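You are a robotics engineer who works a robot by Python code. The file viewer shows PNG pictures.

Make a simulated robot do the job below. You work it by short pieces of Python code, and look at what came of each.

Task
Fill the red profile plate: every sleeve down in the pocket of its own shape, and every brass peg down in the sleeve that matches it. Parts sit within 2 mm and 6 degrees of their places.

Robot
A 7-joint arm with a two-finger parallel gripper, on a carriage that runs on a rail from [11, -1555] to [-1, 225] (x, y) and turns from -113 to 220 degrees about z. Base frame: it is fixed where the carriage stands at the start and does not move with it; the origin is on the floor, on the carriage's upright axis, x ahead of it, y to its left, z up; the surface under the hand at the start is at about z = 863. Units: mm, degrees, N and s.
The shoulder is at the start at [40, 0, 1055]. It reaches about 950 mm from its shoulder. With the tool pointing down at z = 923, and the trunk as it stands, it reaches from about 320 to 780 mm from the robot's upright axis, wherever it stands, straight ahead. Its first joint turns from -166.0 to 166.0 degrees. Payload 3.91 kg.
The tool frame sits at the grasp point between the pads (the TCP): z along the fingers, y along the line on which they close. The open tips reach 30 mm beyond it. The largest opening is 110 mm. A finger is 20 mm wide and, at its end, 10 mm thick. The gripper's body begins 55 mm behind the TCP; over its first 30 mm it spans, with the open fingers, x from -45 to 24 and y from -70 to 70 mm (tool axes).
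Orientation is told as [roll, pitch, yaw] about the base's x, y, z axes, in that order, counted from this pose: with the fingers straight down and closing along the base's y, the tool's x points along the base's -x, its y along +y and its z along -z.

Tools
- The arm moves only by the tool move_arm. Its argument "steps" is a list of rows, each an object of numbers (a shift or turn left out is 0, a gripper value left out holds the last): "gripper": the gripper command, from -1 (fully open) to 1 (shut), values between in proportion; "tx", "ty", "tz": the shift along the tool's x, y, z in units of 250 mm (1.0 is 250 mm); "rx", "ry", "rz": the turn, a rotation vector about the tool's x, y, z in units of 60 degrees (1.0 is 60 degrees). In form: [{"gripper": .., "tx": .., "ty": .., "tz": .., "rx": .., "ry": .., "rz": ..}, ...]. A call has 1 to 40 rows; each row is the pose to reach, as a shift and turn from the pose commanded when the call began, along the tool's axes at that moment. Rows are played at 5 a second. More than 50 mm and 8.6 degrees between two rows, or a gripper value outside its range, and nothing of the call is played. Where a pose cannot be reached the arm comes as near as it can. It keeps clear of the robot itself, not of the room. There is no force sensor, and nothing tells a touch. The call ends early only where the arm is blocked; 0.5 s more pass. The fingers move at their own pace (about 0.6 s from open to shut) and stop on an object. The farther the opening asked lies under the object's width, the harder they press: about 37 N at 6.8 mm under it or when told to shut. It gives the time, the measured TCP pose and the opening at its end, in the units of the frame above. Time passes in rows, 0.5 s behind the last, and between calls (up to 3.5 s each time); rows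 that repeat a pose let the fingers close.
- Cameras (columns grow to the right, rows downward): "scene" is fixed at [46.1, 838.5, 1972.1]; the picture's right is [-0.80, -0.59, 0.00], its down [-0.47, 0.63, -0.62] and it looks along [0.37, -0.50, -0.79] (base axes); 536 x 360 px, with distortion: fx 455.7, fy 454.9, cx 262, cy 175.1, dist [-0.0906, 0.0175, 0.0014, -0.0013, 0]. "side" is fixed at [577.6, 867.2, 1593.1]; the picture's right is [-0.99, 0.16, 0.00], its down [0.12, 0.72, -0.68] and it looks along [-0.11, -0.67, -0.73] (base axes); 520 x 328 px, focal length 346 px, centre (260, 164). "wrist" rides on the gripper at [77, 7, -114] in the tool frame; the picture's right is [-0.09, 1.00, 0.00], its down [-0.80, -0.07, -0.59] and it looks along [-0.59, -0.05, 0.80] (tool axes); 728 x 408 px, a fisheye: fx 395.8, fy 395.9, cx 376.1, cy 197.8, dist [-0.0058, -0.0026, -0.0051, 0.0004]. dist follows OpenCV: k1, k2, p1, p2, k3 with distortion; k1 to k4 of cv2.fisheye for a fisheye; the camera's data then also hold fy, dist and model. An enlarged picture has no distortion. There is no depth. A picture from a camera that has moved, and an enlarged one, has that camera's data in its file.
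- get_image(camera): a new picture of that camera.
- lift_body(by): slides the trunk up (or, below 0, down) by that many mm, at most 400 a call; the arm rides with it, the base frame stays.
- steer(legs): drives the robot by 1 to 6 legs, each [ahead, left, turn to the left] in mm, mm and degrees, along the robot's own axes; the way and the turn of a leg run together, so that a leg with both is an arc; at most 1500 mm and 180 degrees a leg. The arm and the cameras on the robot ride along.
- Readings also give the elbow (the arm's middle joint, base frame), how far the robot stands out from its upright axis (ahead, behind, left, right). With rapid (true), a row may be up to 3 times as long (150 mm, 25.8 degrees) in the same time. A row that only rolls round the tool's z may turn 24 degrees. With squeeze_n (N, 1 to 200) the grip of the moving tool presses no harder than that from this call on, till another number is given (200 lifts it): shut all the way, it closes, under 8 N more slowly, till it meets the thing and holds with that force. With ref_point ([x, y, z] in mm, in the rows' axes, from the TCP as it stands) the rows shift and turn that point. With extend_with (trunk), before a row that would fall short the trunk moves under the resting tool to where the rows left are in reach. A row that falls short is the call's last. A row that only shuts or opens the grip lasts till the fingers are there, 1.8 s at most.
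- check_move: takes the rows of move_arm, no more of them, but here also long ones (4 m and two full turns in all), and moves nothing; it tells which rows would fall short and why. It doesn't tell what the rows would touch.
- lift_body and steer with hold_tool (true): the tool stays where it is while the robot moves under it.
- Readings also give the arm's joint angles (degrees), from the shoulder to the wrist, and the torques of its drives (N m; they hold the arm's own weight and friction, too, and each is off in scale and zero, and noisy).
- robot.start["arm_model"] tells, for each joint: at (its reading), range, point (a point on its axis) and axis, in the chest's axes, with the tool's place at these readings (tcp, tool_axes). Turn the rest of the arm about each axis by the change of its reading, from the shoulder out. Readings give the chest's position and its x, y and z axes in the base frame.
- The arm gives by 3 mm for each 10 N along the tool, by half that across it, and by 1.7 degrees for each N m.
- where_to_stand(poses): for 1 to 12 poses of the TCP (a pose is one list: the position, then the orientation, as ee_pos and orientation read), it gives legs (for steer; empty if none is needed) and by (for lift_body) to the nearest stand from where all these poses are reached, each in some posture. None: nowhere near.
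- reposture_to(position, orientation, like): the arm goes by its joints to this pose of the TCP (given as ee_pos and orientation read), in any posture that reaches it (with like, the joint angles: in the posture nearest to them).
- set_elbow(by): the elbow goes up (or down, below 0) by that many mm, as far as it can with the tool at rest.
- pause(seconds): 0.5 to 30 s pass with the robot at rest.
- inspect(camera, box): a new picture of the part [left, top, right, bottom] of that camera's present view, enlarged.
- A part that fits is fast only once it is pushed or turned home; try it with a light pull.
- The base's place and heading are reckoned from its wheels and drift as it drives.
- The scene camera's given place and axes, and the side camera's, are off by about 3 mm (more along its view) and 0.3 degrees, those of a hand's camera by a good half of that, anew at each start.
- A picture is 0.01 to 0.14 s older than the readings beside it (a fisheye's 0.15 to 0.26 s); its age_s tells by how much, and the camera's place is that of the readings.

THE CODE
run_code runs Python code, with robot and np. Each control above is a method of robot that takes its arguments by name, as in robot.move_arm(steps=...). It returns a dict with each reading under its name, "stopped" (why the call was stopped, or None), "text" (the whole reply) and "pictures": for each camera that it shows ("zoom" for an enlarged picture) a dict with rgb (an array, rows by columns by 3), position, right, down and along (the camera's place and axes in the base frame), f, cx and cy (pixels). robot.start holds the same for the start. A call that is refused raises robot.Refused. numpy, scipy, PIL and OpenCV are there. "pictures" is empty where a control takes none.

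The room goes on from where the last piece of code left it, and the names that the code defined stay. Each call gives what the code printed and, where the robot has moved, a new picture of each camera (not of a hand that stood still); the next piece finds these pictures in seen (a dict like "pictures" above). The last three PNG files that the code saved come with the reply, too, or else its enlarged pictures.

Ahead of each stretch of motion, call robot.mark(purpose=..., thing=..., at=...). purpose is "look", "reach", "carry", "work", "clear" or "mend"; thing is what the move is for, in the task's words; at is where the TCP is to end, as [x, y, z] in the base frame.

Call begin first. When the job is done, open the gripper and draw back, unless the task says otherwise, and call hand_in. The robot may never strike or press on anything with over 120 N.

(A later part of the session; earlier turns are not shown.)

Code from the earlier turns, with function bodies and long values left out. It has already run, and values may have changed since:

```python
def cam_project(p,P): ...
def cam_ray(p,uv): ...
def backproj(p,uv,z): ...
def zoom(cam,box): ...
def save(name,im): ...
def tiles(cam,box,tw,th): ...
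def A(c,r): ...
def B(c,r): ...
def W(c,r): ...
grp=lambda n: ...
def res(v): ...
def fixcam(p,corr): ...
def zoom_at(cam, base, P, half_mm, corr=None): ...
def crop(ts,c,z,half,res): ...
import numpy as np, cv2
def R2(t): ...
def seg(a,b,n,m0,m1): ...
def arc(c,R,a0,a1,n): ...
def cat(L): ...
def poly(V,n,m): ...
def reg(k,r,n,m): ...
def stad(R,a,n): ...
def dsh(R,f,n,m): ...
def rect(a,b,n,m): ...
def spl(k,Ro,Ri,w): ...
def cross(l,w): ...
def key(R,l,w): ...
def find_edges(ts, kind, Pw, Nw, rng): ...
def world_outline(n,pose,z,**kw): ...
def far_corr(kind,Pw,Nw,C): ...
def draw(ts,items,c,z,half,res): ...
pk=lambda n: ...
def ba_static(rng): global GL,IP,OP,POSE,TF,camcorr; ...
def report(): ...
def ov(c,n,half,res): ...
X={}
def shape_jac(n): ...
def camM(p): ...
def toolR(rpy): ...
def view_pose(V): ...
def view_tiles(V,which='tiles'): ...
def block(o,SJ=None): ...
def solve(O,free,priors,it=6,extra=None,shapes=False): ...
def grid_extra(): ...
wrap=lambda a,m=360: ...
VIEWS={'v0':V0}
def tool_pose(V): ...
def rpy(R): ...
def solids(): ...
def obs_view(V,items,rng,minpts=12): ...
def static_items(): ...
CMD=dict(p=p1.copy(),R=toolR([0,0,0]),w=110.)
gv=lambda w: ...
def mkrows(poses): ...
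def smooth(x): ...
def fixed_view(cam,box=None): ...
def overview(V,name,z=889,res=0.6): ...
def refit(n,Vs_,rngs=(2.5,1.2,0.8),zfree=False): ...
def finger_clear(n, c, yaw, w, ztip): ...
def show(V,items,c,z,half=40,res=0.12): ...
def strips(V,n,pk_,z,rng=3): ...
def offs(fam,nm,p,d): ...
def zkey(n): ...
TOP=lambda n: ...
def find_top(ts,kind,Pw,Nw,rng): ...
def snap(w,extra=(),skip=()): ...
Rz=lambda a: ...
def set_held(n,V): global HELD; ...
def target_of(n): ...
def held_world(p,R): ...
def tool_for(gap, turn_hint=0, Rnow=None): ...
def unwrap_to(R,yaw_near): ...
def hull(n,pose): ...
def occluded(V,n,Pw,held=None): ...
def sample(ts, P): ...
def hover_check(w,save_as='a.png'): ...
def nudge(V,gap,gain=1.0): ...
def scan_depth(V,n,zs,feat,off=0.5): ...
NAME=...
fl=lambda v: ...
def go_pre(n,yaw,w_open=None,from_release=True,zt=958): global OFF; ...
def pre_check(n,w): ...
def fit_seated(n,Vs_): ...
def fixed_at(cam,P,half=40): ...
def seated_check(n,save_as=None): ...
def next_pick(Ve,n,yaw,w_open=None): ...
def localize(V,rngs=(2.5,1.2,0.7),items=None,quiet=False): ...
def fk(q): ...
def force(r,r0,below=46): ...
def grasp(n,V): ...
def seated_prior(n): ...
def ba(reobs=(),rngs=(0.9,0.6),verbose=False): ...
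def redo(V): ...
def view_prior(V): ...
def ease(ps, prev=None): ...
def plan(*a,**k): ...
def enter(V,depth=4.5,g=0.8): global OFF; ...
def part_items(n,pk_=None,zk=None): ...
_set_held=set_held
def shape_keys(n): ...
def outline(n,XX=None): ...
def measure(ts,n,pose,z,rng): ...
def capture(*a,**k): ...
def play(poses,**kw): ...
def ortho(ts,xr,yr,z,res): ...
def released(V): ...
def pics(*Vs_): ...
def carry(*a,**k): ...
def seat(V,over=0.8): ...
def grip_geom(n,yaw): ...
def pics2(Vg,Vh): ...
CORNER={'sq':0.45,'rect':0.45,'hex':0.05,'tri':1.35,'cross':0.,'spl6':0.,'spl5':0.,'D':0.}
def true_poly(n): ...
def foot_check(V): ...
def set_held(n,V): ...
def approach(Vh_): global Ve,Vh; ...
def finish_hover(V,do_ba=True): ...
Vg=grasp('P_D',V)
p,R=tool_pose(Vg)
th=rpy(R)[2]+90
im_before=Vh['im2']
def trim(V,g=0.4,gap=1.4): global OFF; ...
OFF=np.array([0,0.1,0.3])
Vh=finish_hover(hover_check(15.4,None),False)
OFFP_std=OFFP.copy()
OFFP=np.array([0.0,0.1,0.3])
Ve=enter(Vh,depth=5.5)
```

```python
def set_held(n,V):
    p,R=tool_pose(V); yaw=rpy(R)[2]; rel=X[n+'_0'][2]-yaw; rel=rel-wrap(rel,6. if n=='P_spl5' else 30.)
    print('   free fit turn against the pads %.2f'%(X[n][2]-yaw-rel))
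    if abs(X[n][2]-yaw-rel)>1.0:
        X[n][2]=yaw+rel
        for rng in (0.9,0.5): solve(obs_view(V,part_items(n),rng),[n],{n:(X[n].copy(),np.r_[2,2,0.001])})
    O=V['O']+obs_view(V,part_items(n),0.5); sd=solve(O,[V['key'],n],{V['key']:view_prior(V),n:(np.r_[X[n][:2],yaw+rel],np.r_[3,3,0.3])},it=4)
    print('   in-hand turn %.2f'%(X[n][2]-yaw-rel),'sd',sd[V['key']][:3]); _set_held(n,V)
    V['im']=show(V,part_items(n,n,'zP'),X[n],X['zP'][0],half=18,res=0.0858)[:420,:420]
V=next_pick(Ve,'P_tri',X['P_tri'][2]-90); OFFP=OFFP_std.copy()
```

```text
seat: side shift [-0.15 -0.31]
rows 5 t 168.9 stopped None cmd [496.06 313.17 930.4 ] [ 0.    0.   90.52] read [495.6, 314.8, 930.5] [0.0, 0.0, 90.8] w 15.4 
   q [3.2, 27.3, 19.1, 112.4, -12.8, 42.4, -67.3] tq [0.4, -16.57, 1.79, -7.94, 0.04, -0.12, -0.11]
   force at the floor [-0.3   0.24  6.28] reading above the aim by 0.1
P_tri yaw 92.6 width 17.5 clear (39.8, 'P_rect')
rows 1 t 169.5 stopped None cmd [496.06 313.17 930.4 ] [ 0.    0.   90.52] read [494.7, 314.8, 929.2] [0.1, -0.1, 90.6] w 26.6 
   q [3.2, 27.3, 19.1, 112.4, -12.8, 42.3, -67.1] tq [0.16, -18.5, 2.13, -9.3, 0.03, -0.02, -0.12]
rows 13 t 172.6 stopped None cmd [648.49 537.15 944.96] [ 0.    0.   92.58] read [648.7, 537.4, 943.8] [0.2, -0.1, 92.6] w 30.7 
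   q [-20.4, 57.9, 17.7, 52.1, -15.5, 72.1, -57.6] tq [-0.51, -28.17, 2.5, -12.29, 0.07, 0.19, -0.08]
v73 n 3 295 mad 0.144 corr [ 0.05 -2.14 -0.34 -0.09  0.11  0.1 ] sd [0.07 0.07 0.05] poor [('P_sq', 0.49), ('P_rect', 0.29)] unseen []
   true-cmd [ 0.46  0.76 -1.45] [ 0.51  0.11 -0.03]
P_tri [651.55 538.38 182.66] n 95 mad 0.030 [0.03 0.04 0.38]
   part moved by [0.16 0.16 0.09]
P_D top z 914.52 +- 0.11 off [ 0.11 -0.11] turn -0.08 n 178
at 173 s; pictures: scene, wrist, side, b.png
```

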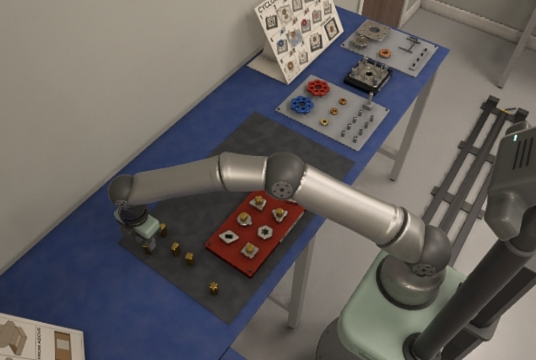

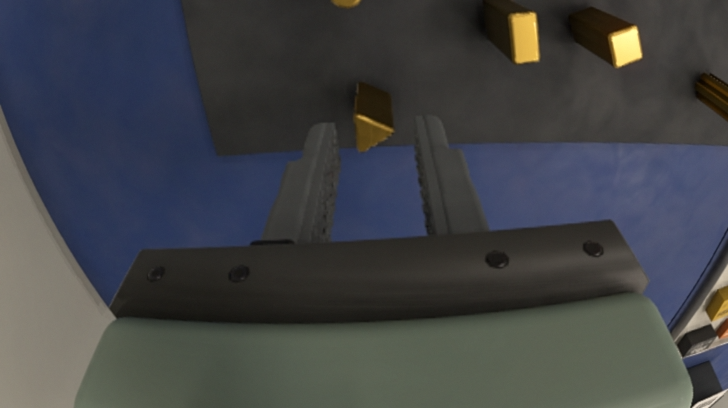

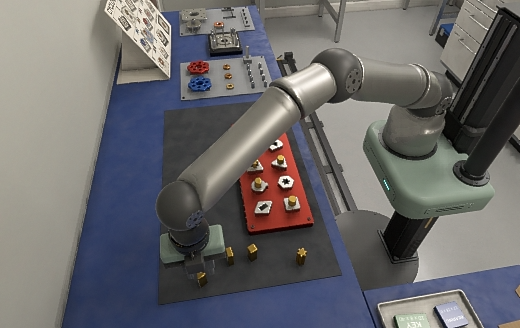

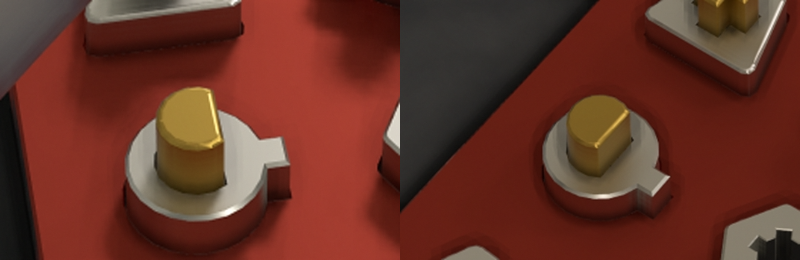

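```python
Vg=grasp('P_tri',V)
if Vg['ok']: Vh=carry(turn_hint=-70); pics2(Vg,Vh)
```

```text
rows 4 t 173.9 stopped None cmd [648.57 537.38 923.96] [ 0.    0.   92.58] read [648.5, 538.3, 922.6] [-0.1, -0.3, 92.5] w 15.9 
   q [-20.2, 58.8, 17.5, 54.0, -15.8, 69.0, -57.3] tq [-0.44, -28.5, 2.7, -12.01, 0.05, -0.06, -0.09]
v74 n 4 359 mad 0.175 corr [-0.59 -1.12 -0.16 -0.11 -0.03  0.07] sd [0.03 0.05 0.04] poor [('P_sq', 0.28), ('P_stad', 0.23), ('P_rect', 0.18)] unseen []
   true-cmd [-0.08  0.59 -1.46] [-0.05 -0.12 -0.11]
P_tri [650.49 538.27 182.93] n 64 mad 0.027 [0.06 0.03 0.45]
   gripping moved it by [-1.06 -0.11  0.27] width 15.9 expected 17.5 in tool [-0.18 -1.99 15.44]
   free fit turn against the pads 0.46
   in-hand turn 0.12 sd [0.03 0.05 0.04]
carry: turn -71.5
rows 19 t 177.9 stopped None cmd [423.11 171.53 958.94] [ 0.    0.   21.12] read [423.8, 172.9, 957.1] [-0.1, -0.1, 21.1] w 15.9 
   q [6.1, 13.6, 0.1, 126.7, 0.0, 39.5, -27.0] tq [0.01, -14.54, 0.28, -9.55, 0.03, 0.07, -0.13]
v75 n 14 1319 mad 0.047 corr [-0.53 -0.18  0.47 -0.09 -0.04  0.04] sd [0.03 0.02 0.02] poor [('S_tri', 0.52), ('P_hex', 0.29), ('H_D', 0.18)] unseen ['S_pent']
   true-cmd [-0.53  1.09  0.6 ] [-0.1  -0.1  -0.18]
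   slip (tool x,y,turn) [-0.08 -0.35] 0.36 n 63 mad 0.011 
   foot error [-0.77 -0.05] turn error -0.18 gap 2.90 lean [-0.02  0.08]
{'zS': 889.07, 'zP': 907.06, 'zS2': 897.11, 'zP2': 915.2, 'dK': 0.88, 'dH': 0.91, 'h_D': -1.97} {'S_stad': array([0.2 , 0.24, 0.19]), 'S_sq': array([-0.26,  0.02,  0.03]), 'S_key': array([ 0.16, -0.25,  0.14]), 'S_D': array([0.41, 0.1 , 0.75]), 'S_tri': array([-0.23, -0.34, -0.28]), 'S_hex': array([-0.27,  0.09, -0.  ]), 'S_trap': array([0.24, 0.37, 0.07]), 'S_pent': array([ 0.08,  0.29, -0.2 ]), 'S_rect': array([-0.08,  0.04, -0.05]), 'S_rho': array([-0.04,  0.05,  0.14]), 'P_round': array([-0.12, -0.02,  0.  ]), 'P_D': array([-0.07,  0.12,  0.1 ]), 'P_hex': array([0.65, 0.35, 0.36]), 'P_cross': array([-0.24,  0.03,  0.3 ]), 'P_spl5': array([ 0.12, -0.04, -0.04])}
true-cmd [-0.5   1.1   0.61] foot error [-0.76 -0.05] turn error -0.19 gap 2.91
   foot edge: n 32 8 0 shift [0.26 0.09] sd [0.03 0.05] mad 0.00 sides [-0.0]
   => foot error [-0.49  0.04] turn 0.06 dev [-0.75  0.05  0.41]
at 178 s; pictures: scene, wrist, side, a.png
```

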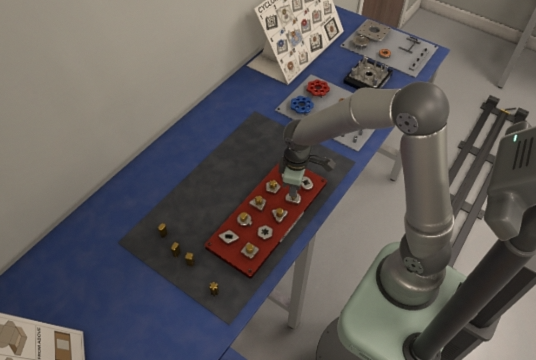

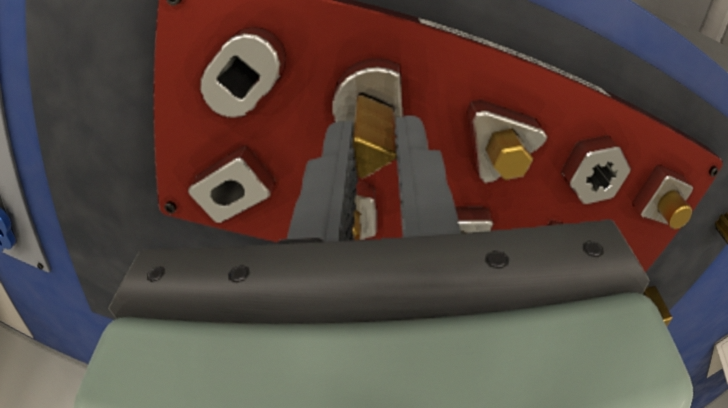

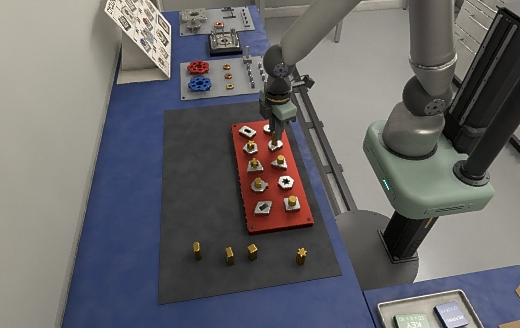

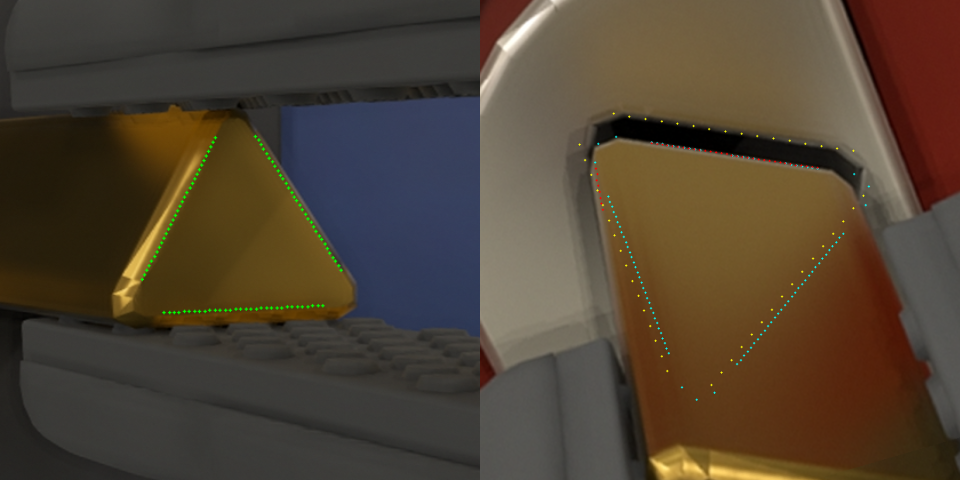

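```python
CORNER['tri']=2.15
Vh['res']['slip'][2]=0.3
Vh=finish_hover(Vh,False); save('a.png',Vh['im2'])
```

```text
true-cmd [-0.5   1.1   0.61] foot error [-0.76 -0.05] turn error -0.19 gap 2.91
   foot edge: n 32 8 3 shift [ 0.21 -0.24] sd [0.03 0.06] mad 0.02 sides [-0.02, -0.08]
   => foot error [-0.54 -0.29] turn 0.02 dev [-0.75  0.05  0.41]
at 178 s; pictures: a.png
```

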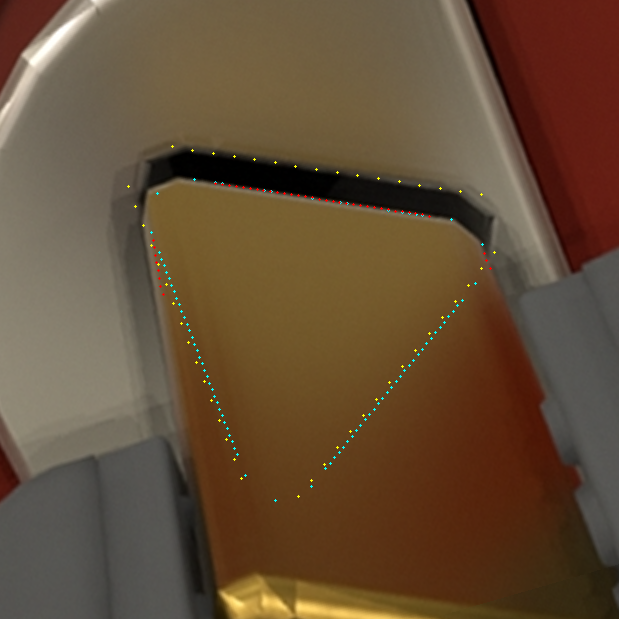

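```python
Vh['res']['err']=np.array([-0.48,-0.68]); Vh['res']['foot']=np.array([0.27,-0.62]); approach(Vh)
```

```text
correction [0.33 0.69]
rows 5 t 179.1 stopped None cmd [423.44 172.22 950.78] [ 0.    0.   21.12] read [423.6, 174.1, 950.2] [0.0, -0.1, 21.1] w 15.9 
   q [6.1, 14.6, 0.1, 127.0, 0.0, 38.3, -27.0] tq [-0.34, -15.02, 0.46, -8.84, -0.02, 0.04, -0.06]
v76 n 13 1293 mad 0.038 corr [ 0.62 -0.36  1.45 -0.13  0.06 -0.01] sd [0.02 0.02 0.02] poor [] unseen ['S_pent', 'H_D']
   true-cmd [-0.13  0.78  1.66] [-0.06 -0.01 -0.16]
   slip (tool x,y,turn) [-0.04 -0.33] 0.3 n 63 mad 0.009 
   foot error [-0.15  0.34] turn error -0.17 gap -4.21 lean [0.08 0.07]
   force [0.02 0.1  0.74] in True
at 179 s; pictures: scene, wrist, side, a.png
```

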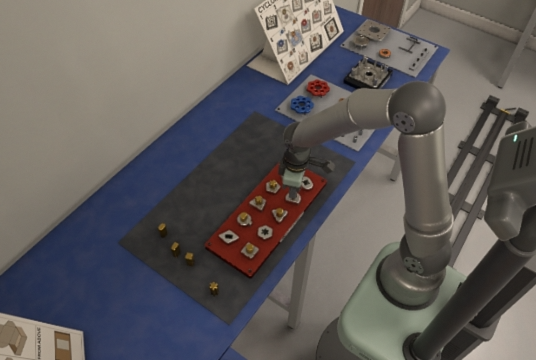

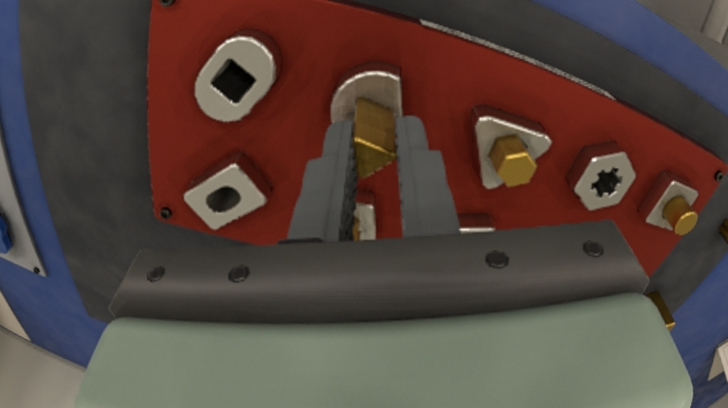

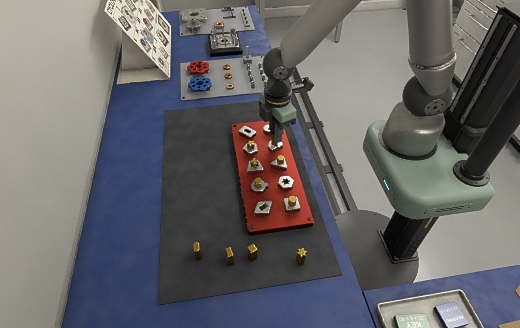

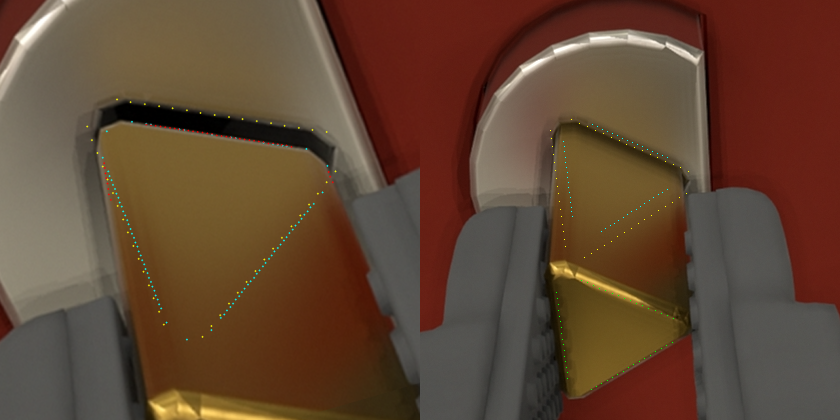

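```python
V=next_pick(Ve,'P_spl6',X['P_spl6'][2])
```

```text
seat: side shift [-0.04  0.07]
rows 5 t 180.4 stopped None cmd [423.4  172.29 929.64] [ 0.    0.   21.12] read [423.3, 173.4, 929.4] [0.0, -0.1, 21.1] w 15.9 
   q [6.1, 17.1, 0.1, 127.8, 0.0, 35.0, -26.9] tq [0.11, -13.37, 0.37, -8.05, 0.08, -0.14, -0.08]
   force at the floor [-0.68 -0.19  5.39] reading above the aim by -0.2
P_spl6 yaw 3.3 width 18.3 clear (85.1, 'P_sq')
rows 1 t 181.0 stopped None cmd [423.4  172.29 929.64] [ 0.    0.   21.12] read [423.4, 173.3, 928.6] [0.0, -0.1, 21.1] w 26.5 
   q [6.1, 17.2, 0.1, 127.8, 0.0, 34.9, -27.0] tq [-0.26, -14.68, 0.05, -8.42, 0.07, -0.01, -0.08]
rows 14 t 184.5 stopped None cmd [430.86 520.98 944.96] [0.   0.   3.29] read [430.2, 522.1, 944.4] [-0.2, -0.2, 3.4] w 32.7 
   q [-32.9, 28.5, 6.8, 105.6, -4.8, 46.2, 38.9] tq [-0.08, -19.87, 1.07, -10.01, 0.12, 0.04, -0.14]
v77 n 12 1178 mad 0.064 corr [-0.45 -1.13  0.08 -0.11 -0.01  0.02] sd [0.05 0.03 0.05] poor [('S_key', 0.22), ('P_D', 0.23)] unseen []
   true-cmd [-0.02  1.    0.01] [-0.23 -0.1   0.  ]
P_spl6 [431.22 521.65   3.28] n 102 mad 0.051 [0.03 0.04 0.28]
   part moved by [ 0.1  -0.09 -0.02]
P_tri top z 915.20 +- 0.19 off [-0.11 -0.  ] turn -0.37 n 96
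at 185 s; pictures: scene, wrist, side, b.png
```

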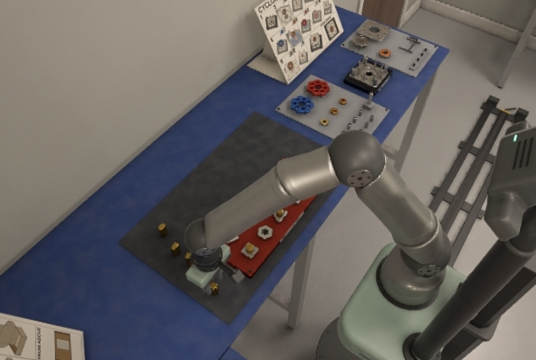

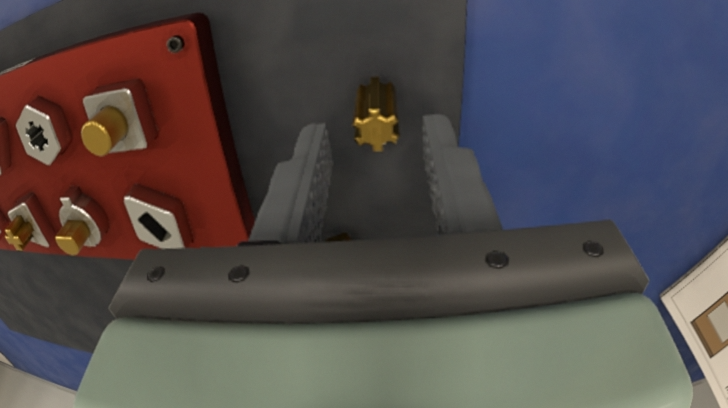

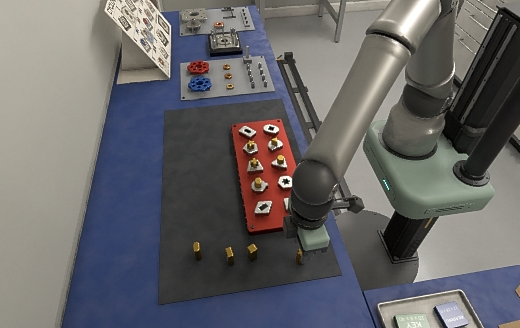

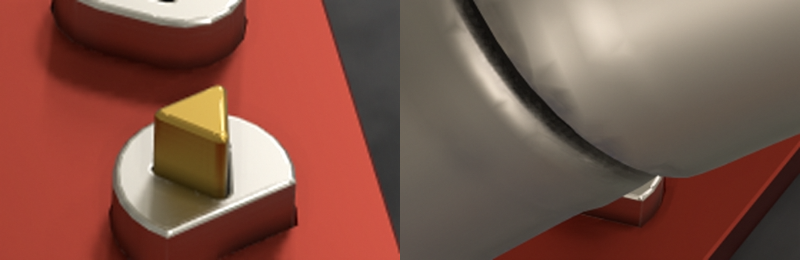

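```python
Vg=grasp('P_spl6',V)
if Vg['ok']: Vh=carry(); pics2(Vg,Vh)
```

```text
rows 4 t 186.0 stopped None cmd [431.06 520.88 923.96] [0.   0.   3.29] read [431.7, 521.6, 922.3] [-0.2, -0.2, 3.4] w 19.4 
   q [-33.1, 30.5, 6.5, 106.2, -5.1, 43.5, 39.1] tq [0.19, -20.39, 0.73, -9.03, 0.09, 0.09, -0.13]
v78 n 12 1048 mad 0.042 corr [-0.23  0.14  0.21 -0.14 -0.04  0.03] sd [0.04 0.02 0.04] poor [('S_key', 0.21), ('S_rho', 0.25), ('P_D', 0.25)] unseen []
   true-cmd [0.41 0.87 0.44] [-0.23 -0.13  0.04]
P_spl6 [431.31 521.37   3.06] n 98 mad 0.056 [0.03 0.04 0.26]
   gripping moved it by [ 0.08 -0.27 -0.21] width 19.4 expected 18.3 in tool [ 0.22 -0.3  17.34]
   free fit turn against the pads -0.27
   in-hand turn -0.13 sd [0.04 0.02 0.04]
carry: turn -2.8
rows 14 t 189.1 stopped None cmd [421.86 312.   960.74] [0.   0.   0.52] read [423.3, 312.5, 959.7] [-0.1, -0.1, 0.8] w 19.4 
   q [-13.3, 14.6, 1.4, 124.8, -0.7, 40.5, 14.4] tq [-0.02, -14.78, 0.58, -9.61, 0.1, -0.01, -0.07]
v79 n 19 1577 mad 0.079 corr [-1.26  0.24  2.17 -0.06  0.04  0.07] sd [0.02 0.02 0.02] poor [('S_key', 0.3), ('S_tri', 0.36), ('S_trap', 0.18), ('S_pent', 0.3), ('H_stad', 0.18)] unseen []
   true-cmd [0.29 0.48 0.77] [-0.12 -0.1   0.18]
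   slip (tool x,y,turn) [-0.02  0.05] -0.17 n 101 mad 0.064 
   foot error [ 0.01 -0.45] turn error 0.17 gap 3.07 lean [ 0.03 -0.11]
{'zS': 889.07, 'zP': 907.06, 'zS2': 897.11, 'zP2': 915.12, 'dK': 0.88, 'dH': 0.91, 'h_D': -1.97} {'S_stad': array([0.2 , 0.24, 0.19]), 'S_sq': array([-0.26,  0.03,  0.04]), 'S_key': array([-0.14,  0.18,  0.39]), 'S_D': array([0.47, 0.09, 0.45]), 'S_tri': array([-0.18, -0.4 , -0.03]), 'S_hex': array([-0.27,  0.09,  0.  ]), 'S_trap': array([0.22, 0.36, 0.11]), 'S_pent': array([-0.26,  0.15,  0.07]), 'S_rect': array([-0.08,  0.04, -0.05]), 'S_rho': array([-0.05,  0.04,  0.17]), 'P_round': array([-0.08,  0.06,  0.  ]), 'P_D': array([ 0.09,  0.04, -0.29]), 'P_tri': array([0.2 , 0.03, 0.12]), 'P_hex': array([0.65, 0.44, 0.59]), 'P_cross': array([-0.2 ,  0.07,  0.31]), 'P_spl5': array([ 0.46,  0.11, -0.31])}
true-cmd [0.33 0.51 0.78] foot error [ 0.02 -0.43] turn error 0.18 gap 3.07
   foot edge: n 30 8 8 shift [-0.29  0.4 ] sd [0.04 0.04] mad 0.02 sides [-0.0, -0.0]
   => foot error [-0.26 -0.03] turn 0.06 dev [ 0.08 -0.54  0.58]
at 189 s; pictures: scene, wrist, side, a.png
```

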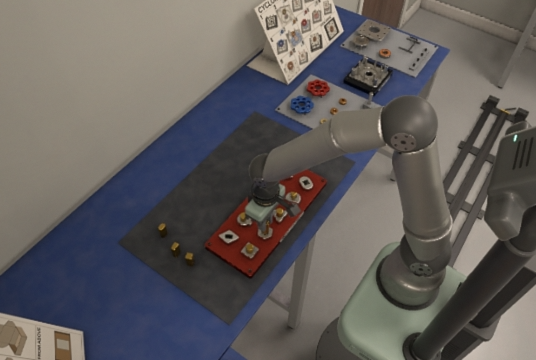

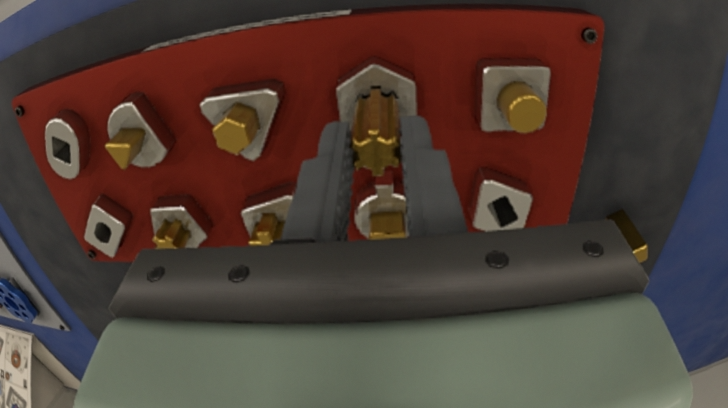

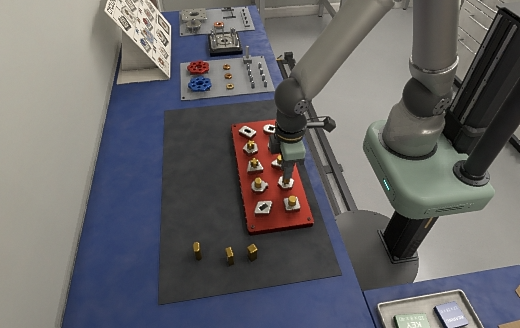

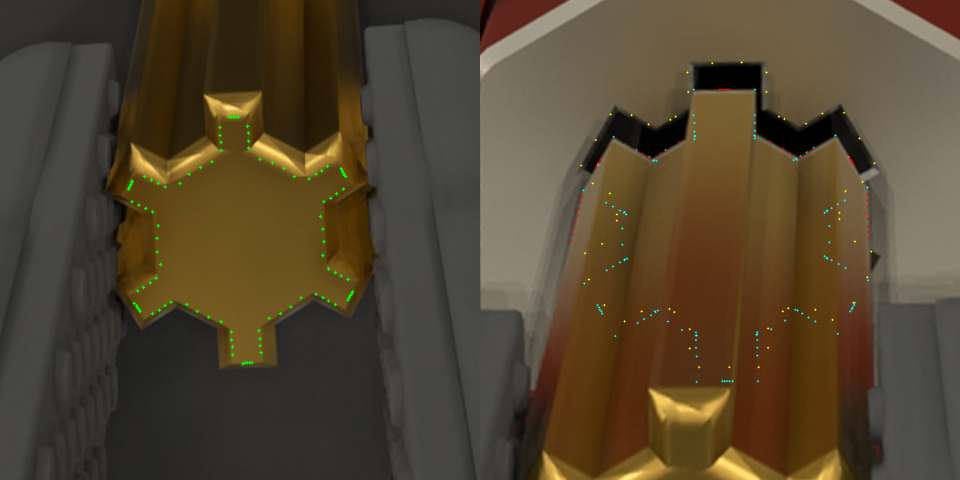

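```python
approach(Vh)
```

```text
correction [ 0.16 -0.08]
rows 5 t 190.3 stopped None cmd [422.02 311.91 952.51] [0.   0.   0.52] read [422.5, 312.6, 952.7] [0.0, -0.4, 0.8] w 19.4 
   q [-13.3, 15.3, 1.3, 125.3, -0.7, 39.0, 14.4] tq [0.66, -14.04, 0.49, -7.57, 0.09, 0.74, -0.14]
v80 n 18 1488 mad 0.062 corr [ 0.58  1.25  0.46 -0.28 -0.01 -0.01] sd [0.02 0.02 0.02] poor [('S_tri', 0.27)] unseen ['H_hex']
   true-cmd [0.08 0.71 1.24] [-0.17 -0.2   0.17]
   slip (tool x,y,turn) [-0.04  0.06] -0.25 n 102 mad 0.079 
   foot error [ 0.06 -0.35] turn error 0.17 gap -4.69 lean [-0.07 -0.06]
   force [2.71 0.94 1.4 ] in True
at 190 s; pictures: scene, wrist, side, a.png
```

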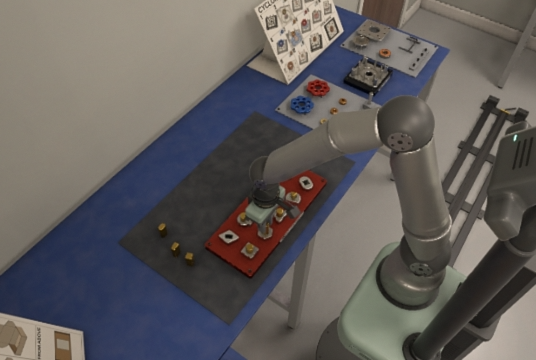

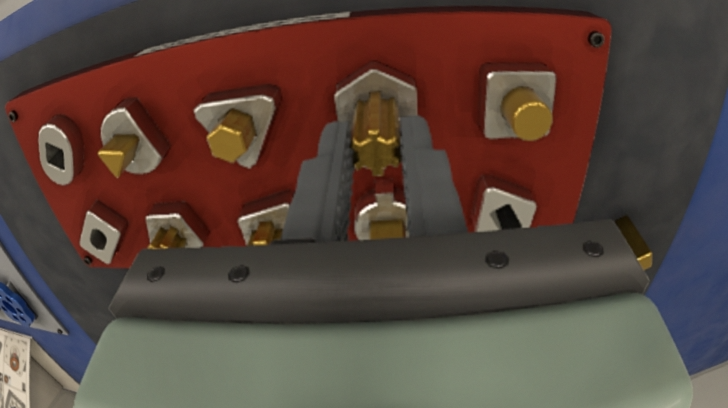

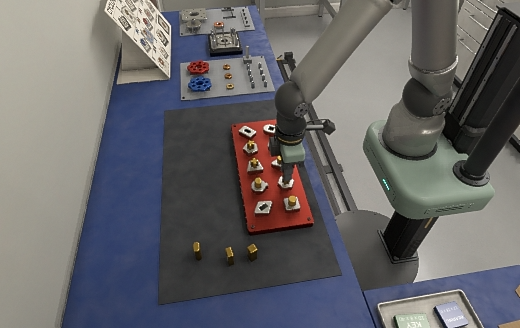

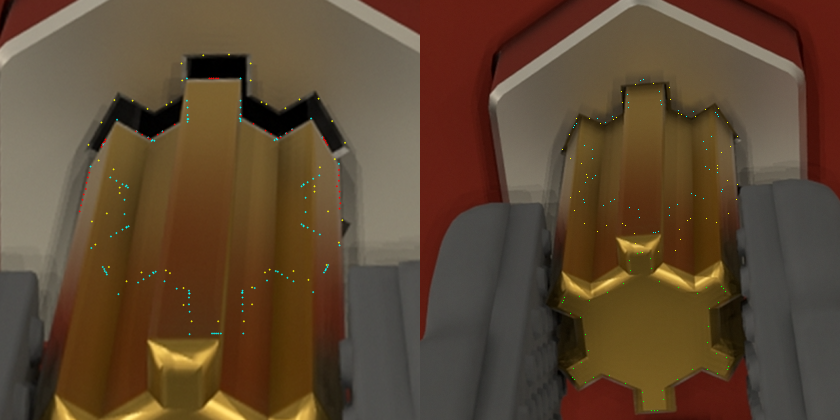

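```python
V=next_pick(Ve,'P_rect',X['P_rect'][2]-90)
```

```text
seat: side shift [0.51 0.2 ]
rows 5 t 191.5 stopped None cmd [422.53 312.12 931.44] [0.   0.   0.52] read [422.8, 313.6, 930.3] [0.0, -0.2, 0.8] w 19.4 
   q [-13.4, 18.0, 1.3, 125.9, -0.9, 35.9, 14.7] tq [-0.76, -13.62, 0.18, -7.38, -0.03, 0.0, -0.09]
   force at the floor [0.04 0.65 5.53] reading above the aim by -1.1
P_rect yaw 10.4 width 22.1 clear (33.5, 'P_sq')
rows 1 t 192.1 stopped None cmd [422.53 312.12 931.44] [0.   0.   0.52] read [421.6, 312.2, 930.6] [0.0, -0.2, 0.8] w 30.4 
   q [-13.5, 18.1, 1.3, 126.0, -0.9, 35.8, 14.7] tq [0.31, -15.4, 0.53, -8.67, 0.13, 0.08, -0.14]
rows 12 t 195.0 stopped None cmd [586.76 494.97 944.96] [ 0.    0.   10.37] read [586.6, 497.2, 944.2] [-0.1, 0.0, 10.2] w 36.3 
   q [-24.3, 43.7, 4.9, 77.7, -4.1, 58.8, 19.9] tq [0.01, -25.74, 1.08, -11.07, 0.06, -0.03, -0.11]
v81 n 3 239 mad 0.044 corr [-1.1   0.12  0.28 -0.02  0.04  0.04] sd [0.04 0.06 0.08] poor [('P_sq', 0.23)] unseen []
   true-cmd [-0.99  2.02  0.51] [-0.21  0.18 -0.26]
P_rect [587.06 495.79 100.42] n 96 mad 0.047 [0.03 0.03 0.34]
   part moved by [0.01 0.07 0.06]
P_spl6 top z 915.40 +- 0.10 off [-0.04  0.55] turn 0.12 n 200
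at 195 s; pictures: scene, wrist, side, b.png
```

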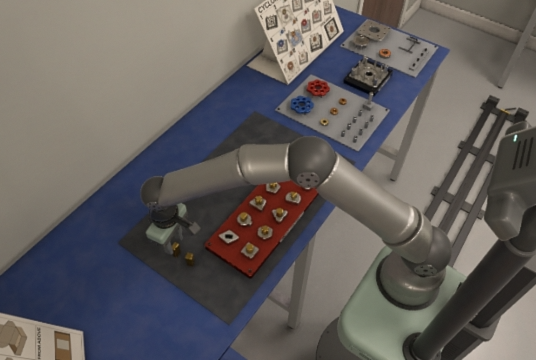

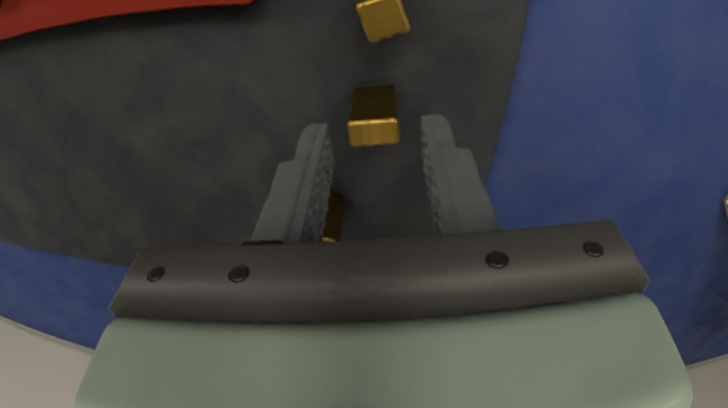

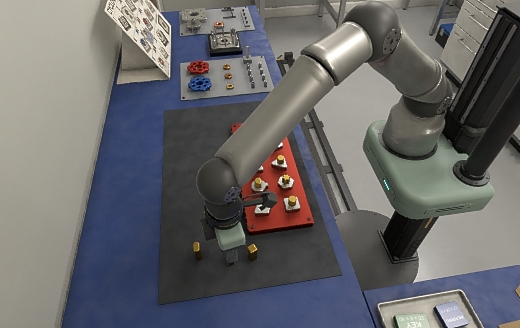

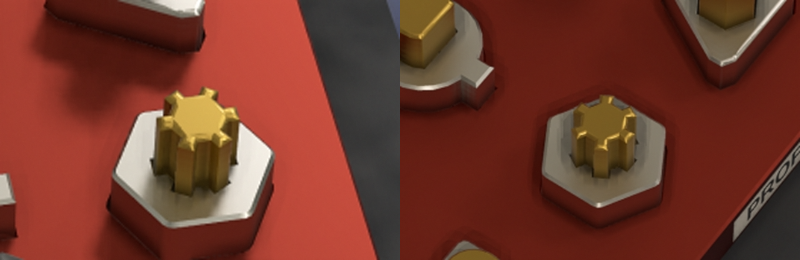

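```python
Vg=grasp('P_rect',V)
if Vg['ok']: Vh=carry(); pics2(Vg,Vh)
```

```text
rows 4 t 196.5 stopped None cmd [587.2  494.67 923.96] [ 0.    0.   10.37] read [586.5, 495.8, 922.8] [-0.1, 0.0, 10.7] w 21.0 
   q [-24.2, 45.4, 4.9, 78.3, -4.3, 56.6, 19.4] tq [0.28, -25.76, 0.78, -10.4, -0.03, 0.14, -0.05]
v82 n 3 244 mad 0.047 corr [ 0.05  0.38  0.36 -0.01  0.05  0.09] sd [0.04 0.05 0.08] poor [('P_sq', 0.2)] unseen []
   true-cmd [0.28 1.28 0.3 ] [-0.13  0.17  0.28]
P_rect [587.28 495.42 100.17] n 51 mad 0.012 [0.04 0.12 0.37]
   gripping moved it by [ 0.22 -0.37 -0.26] width 21.0 expected 22.1 in tool [ 0.25 -0.45 17.2 ]
   free fit turn against the pads -0.48
   in-hand turn -0.17 sd [0.04 0.05 0.08]
carry: turn -69.6
rows 16 t 200.0 stopped None cmd [493.94 382.06 960.6 ] [  0.     0.   -59.22] read [493.2, 383.7, 958.4] [0.1, -0.1, -58.9] w 20.9 
   q [-29.2, 25.6, -10.8, 107.9, 6.4, 47.0, 74.0] tq [0.64, -19.17, -0.59, -10.48, 0.11, -0.05, -0.15]
v83 n 10 820 mad 0.078 corr [ 1.51 -0.32  1.26 -0.13  0.01  0.02] sd [0.03 0.04 0.03] poor [('S_rho', 0.24), ('P_spl6', 0.29)] unseen ['S_key']
   true-cmd [-0.27  1.48  0.4 ] [0.02 0.04 0.16]
   slip (tool x,y,turn) [ 0.05 -0.25] -0.36 n 72 mad 0.017 
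   foot error [-0.31  0.37] turn error 0.16 gap 2.70 lean [-0.2   0.05]
{'zS': 889.07, 'zP': 907.05, 'zS2': 897.11, 'zP2': 915.13, 'dK': 0.88, 'dH': 0.91, 'h_D': -1.96} {'S_stad': array([0.2 , 0.24, 0.19]), 'S_sq': array([-0.26,  0.03,  0.05]), 'S_key': array([-0.15,  0.18,  0.42]), 'S_D': array([0.52, 0.1 , 0.53]), 'S_tri': array([-0.1 , -0.37, -0.11]), 'S_hex': array([-0.11,  0.25,  0.2 ]), 'S_trap': array([0.22, 0.34, 0.11]), 'S_pent': array([-0.25,  0.14,  0.09]), 'S_rect': array([-0.09,  0.04, -0.04]), 'S_rho': array([-0.05,  0.03,  0.18]), 'P_round': array([-0.1 ,  0.04,  0.  ]), 'P_D': array([ 0.09,  0.05, -0.29]), 'P_tri': array([0.2 , 0.03, 0.1 ]), 'P_hex': array([0.56, 0.4 , 0.71]), 'P_spl6': array([-0.04, -0.09,  0.1 ]), 'P_cross': array([-0.2 ,  0.08,  0.32]), 'P_spl5': array([ 0.45,  0.12, -0.33])}
true-cmd [-0.25  1.45  0.36] foot error [-0.29  0.39] turn error 0.16 gap 2.66
   foot edge: n 24 8 8 shift [0.09 0.38] sd [0.07 0.05] mad 0.03 sides [-0.47, -0.1]
   => foot error [-0.2   0.77] turn -0.09 dev [-0.5   0.4   0.16]
at 200 s; pictures: scene, wrist, side, a.png
```

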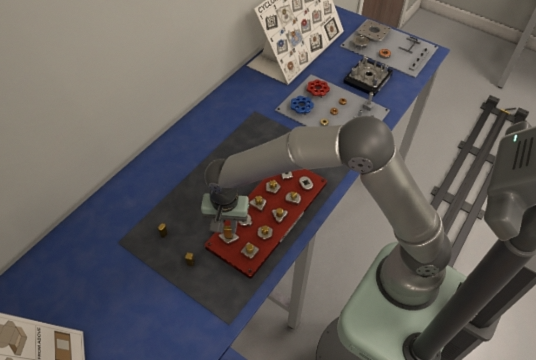

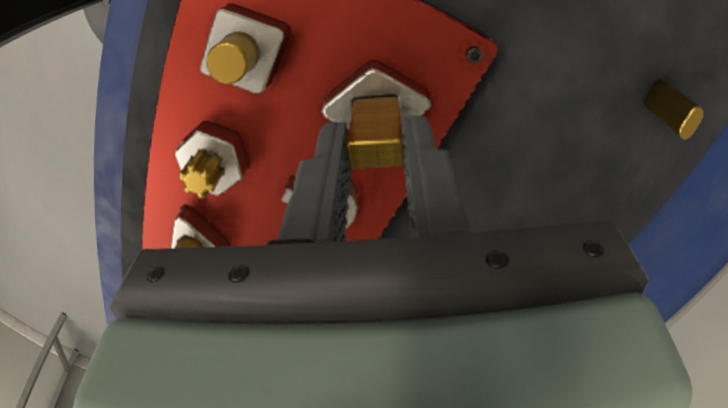

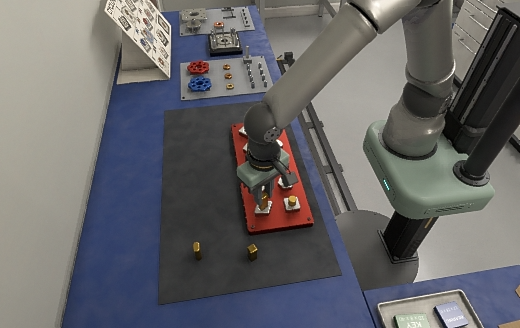

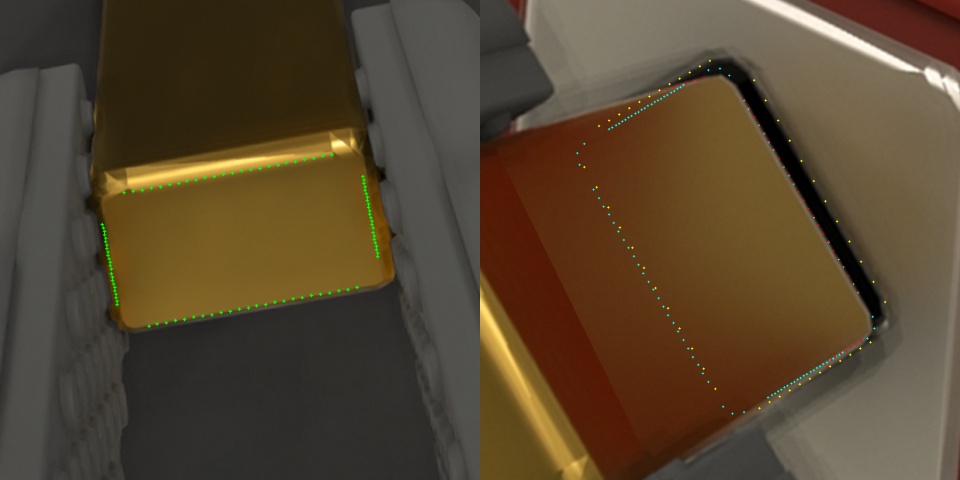

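```python
for cr in (0.7,0.9,1.1):
    CORNER['rect']=cr; foot_check(Vh)
CORNER['rect']=0.8; Vh=finish_hover(Vh,False)
def aligned(V,z,half=17,res=0.035):
    # plan view with the tool's axes upright
    p,R=tool_pose(V); top,foot,th,Rw=held_world(p,R); ts=view_tiles(V); g=np.arange(-half,half,res); U,W_=np.meshgrid(g,g)
    P=np.r_[foot[:2],z]+U[...,None]*np.r_[R[:2,1],0]-W_[...,None]*np.r_[R[:2,0],0]
    uv=cam_project(ts[0],P).astype(np.float32); return cv2.remap(ts[0]['rgb'],uv[...,0],uv[...,1],cv2.INTER_CUBIC)
save('a.png',aligned(Vh,900.5)[150:650]); save('b.png',Vh['im2'])
```

```text
foot edge: n 24 8 8 shift [0.16 0.43] sd [0.06 0.04] mad 0.03 sides [-0.26, -0.11]
   foot edge: n 24 8 8 shift [0.16 0.43] sd [0.06 0.04] mad 0.03 sides [-0.13, -0.14]
   foot edge: n 24 8 8 shift [0.11 0.4 ] sd [0.05 0.04] mad 0.03 sides [-0.08, -0.07]
true-cmd [-0.25  1.45  0.36] foot error [-0.29  0.39] turn error 0.16 gap 2.66
   foot edge: n 24 8 8 shift [0.2  0.45] sd [0.06 0.04] mad 0.03 sides [-0.17, -0.19]
   => foot error [-0.1   0.84] turn -0.09 dev [-0.5   0.4   0.16]
at 200 s; pictures: a.png, b.png
```

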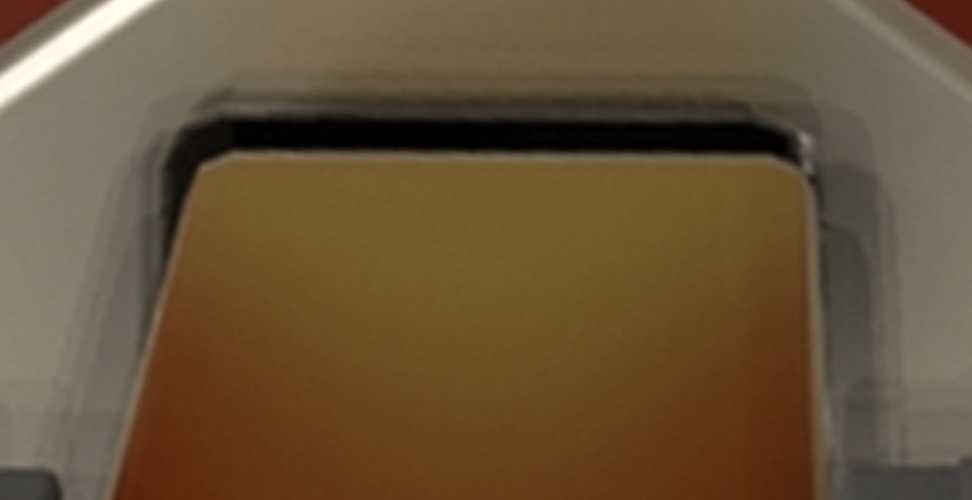

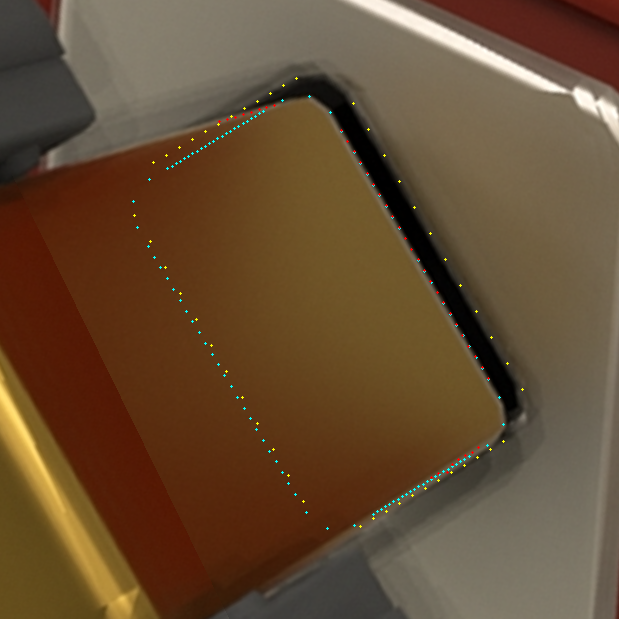

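```python
CORNER['sq']=0.8; Vh['res']['err']=np.array([0.05,0.79]); approach(Vh)
```

```text
correction [-0.15 -0.71]
rows 5 t 201.3 stopped None cmd [493.79 381.35 952.54] [  0.     0.   -59.22] read [493.7, 385.2, 951.1] [0.1, -0.1, -58.9] w 20.9 
   q [-29.1, 26.3, -10.7, 108.2, 6.6, 46.0, 73.8] tq [-0.78, -18.94, -0.79, -10.64, 0.09, 0.02, -0.1]
v84 n 9 792 mad 0.051 corr [ 1.74  0.33  1.27  0.05  0.14 -0.03] sd [0.03 0.03 0.03] poor [('S_rho', 0.21), ('P_spl6', 0.24)] unseen ['S_key', 'H_rho']
   true-cmd [0.26 1.5  0.69] [0.01 0.09 0.17]
   slip (tool x,y,turn) [ 0.05 -0.39] -0.26 n 71 mad 0.029 
   foot error [ 0.03 -0.25] turn error 0.17 gap -5.07 lean [-0.16  0.01]
   force [ 0.25 -0.05 -0.21] in True
at 201 s; pictures: scene, wrist, side, a.png
```

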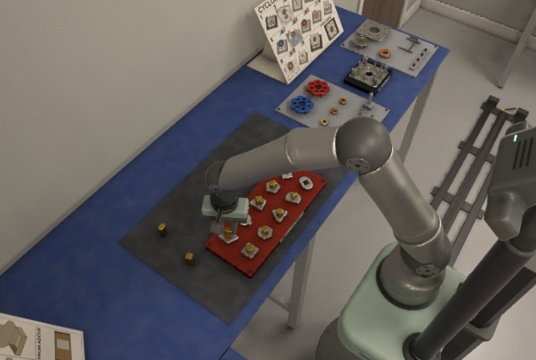

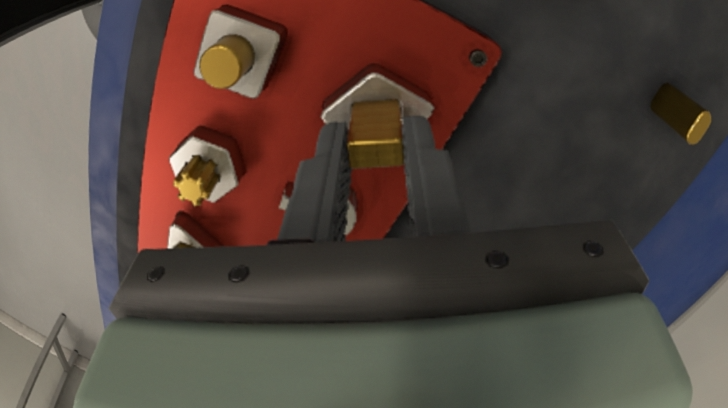

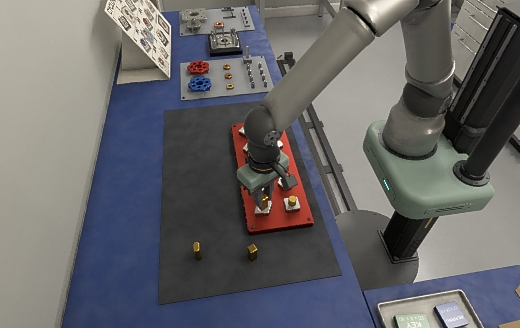

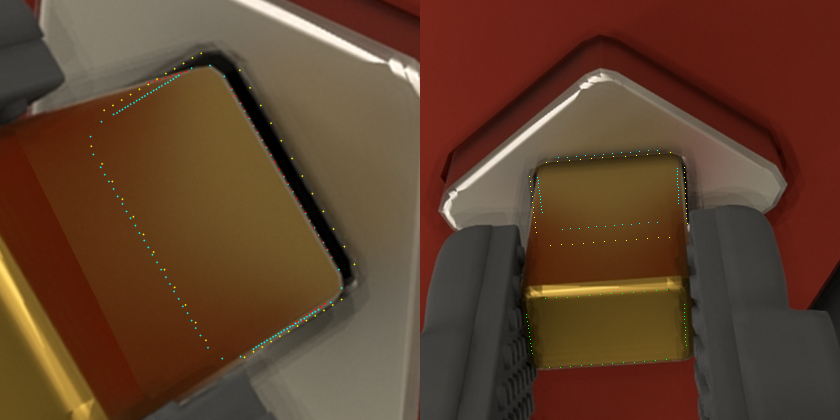

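```python
V=next_pick(Ve,'P_stad',X['P_stad'][2]-180)
```

```text
seat: side shift [-0.06 -0.05]
rows 5 t 202.8 stopped None cmd [493.74 381.3  931.31] [  0.     0.   -59.22] read [492.4, 381.9, 932.0] [0.1, -0.1, -58.9] w 20.9 
   q [-28.8, 28.2, -10.4, 109.1, 7.1, 43.2, 73.4] tq [0.18, -19.24, -0.5, -9.4, 0.2, 0.14, -0.13]
   force at the floor [ 0.9  -0.21  0.82] reading above the aim by 0.7
P_stad yaw -86.2 width 13.6 clear (88.7, 'P_sq')
rows 1 t 203.3 stopped None cmd [493.74 381.3  931.31] [  0.     0.   -59.22] read [493.4, 382.8, 929.9] [0.1, -0.1, -58.9] w 31.9 
   q [-28.7, 28.3, -10.3, 109.1, 7.2, 43.1, 73.3] tq [0.25, -19.44, -0.69, -9.61, 0.06, 0.02, -0.11]
rows 11 t 205.8 stopped None cmd [657.57 470.86 944.95] [  0.     0.   -86.17] read [656.2, 472.9, 943.9] [-0.1, -0.3, -86.1] w 27.2 
   q [-30.4, 53.3, -15.4, 60.8, 13.0, 67.6, 102.1] tq [-0.37, -28.09, -1.67, -11.56, 0.07, -0.07, -0.17]
v85 n 6 548 mad 0.111 corr [ 1.65 -0.21  1.01 -0.08  0.1   0.01] sd [0.05 0.09 0.05] poor [('P_sq', 0.4), ('M_mat', 0.32)] unseen ['S_hex']
   true-cmd [-1.3   1.74  0.52] [-0.11 -0.31  0.02]
P_stad [657.56 471.99  93.99] n 93 mad 0.225 [0.04 0.06 0.72]
   part moved by [-0.06  0.19  0.16]
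P_rect top z 914.74 +- 0.12 off [-0.07 -0.15] turn -0.33 n 189
at 206 s; pictures: scene, wrist, side, b.png
```

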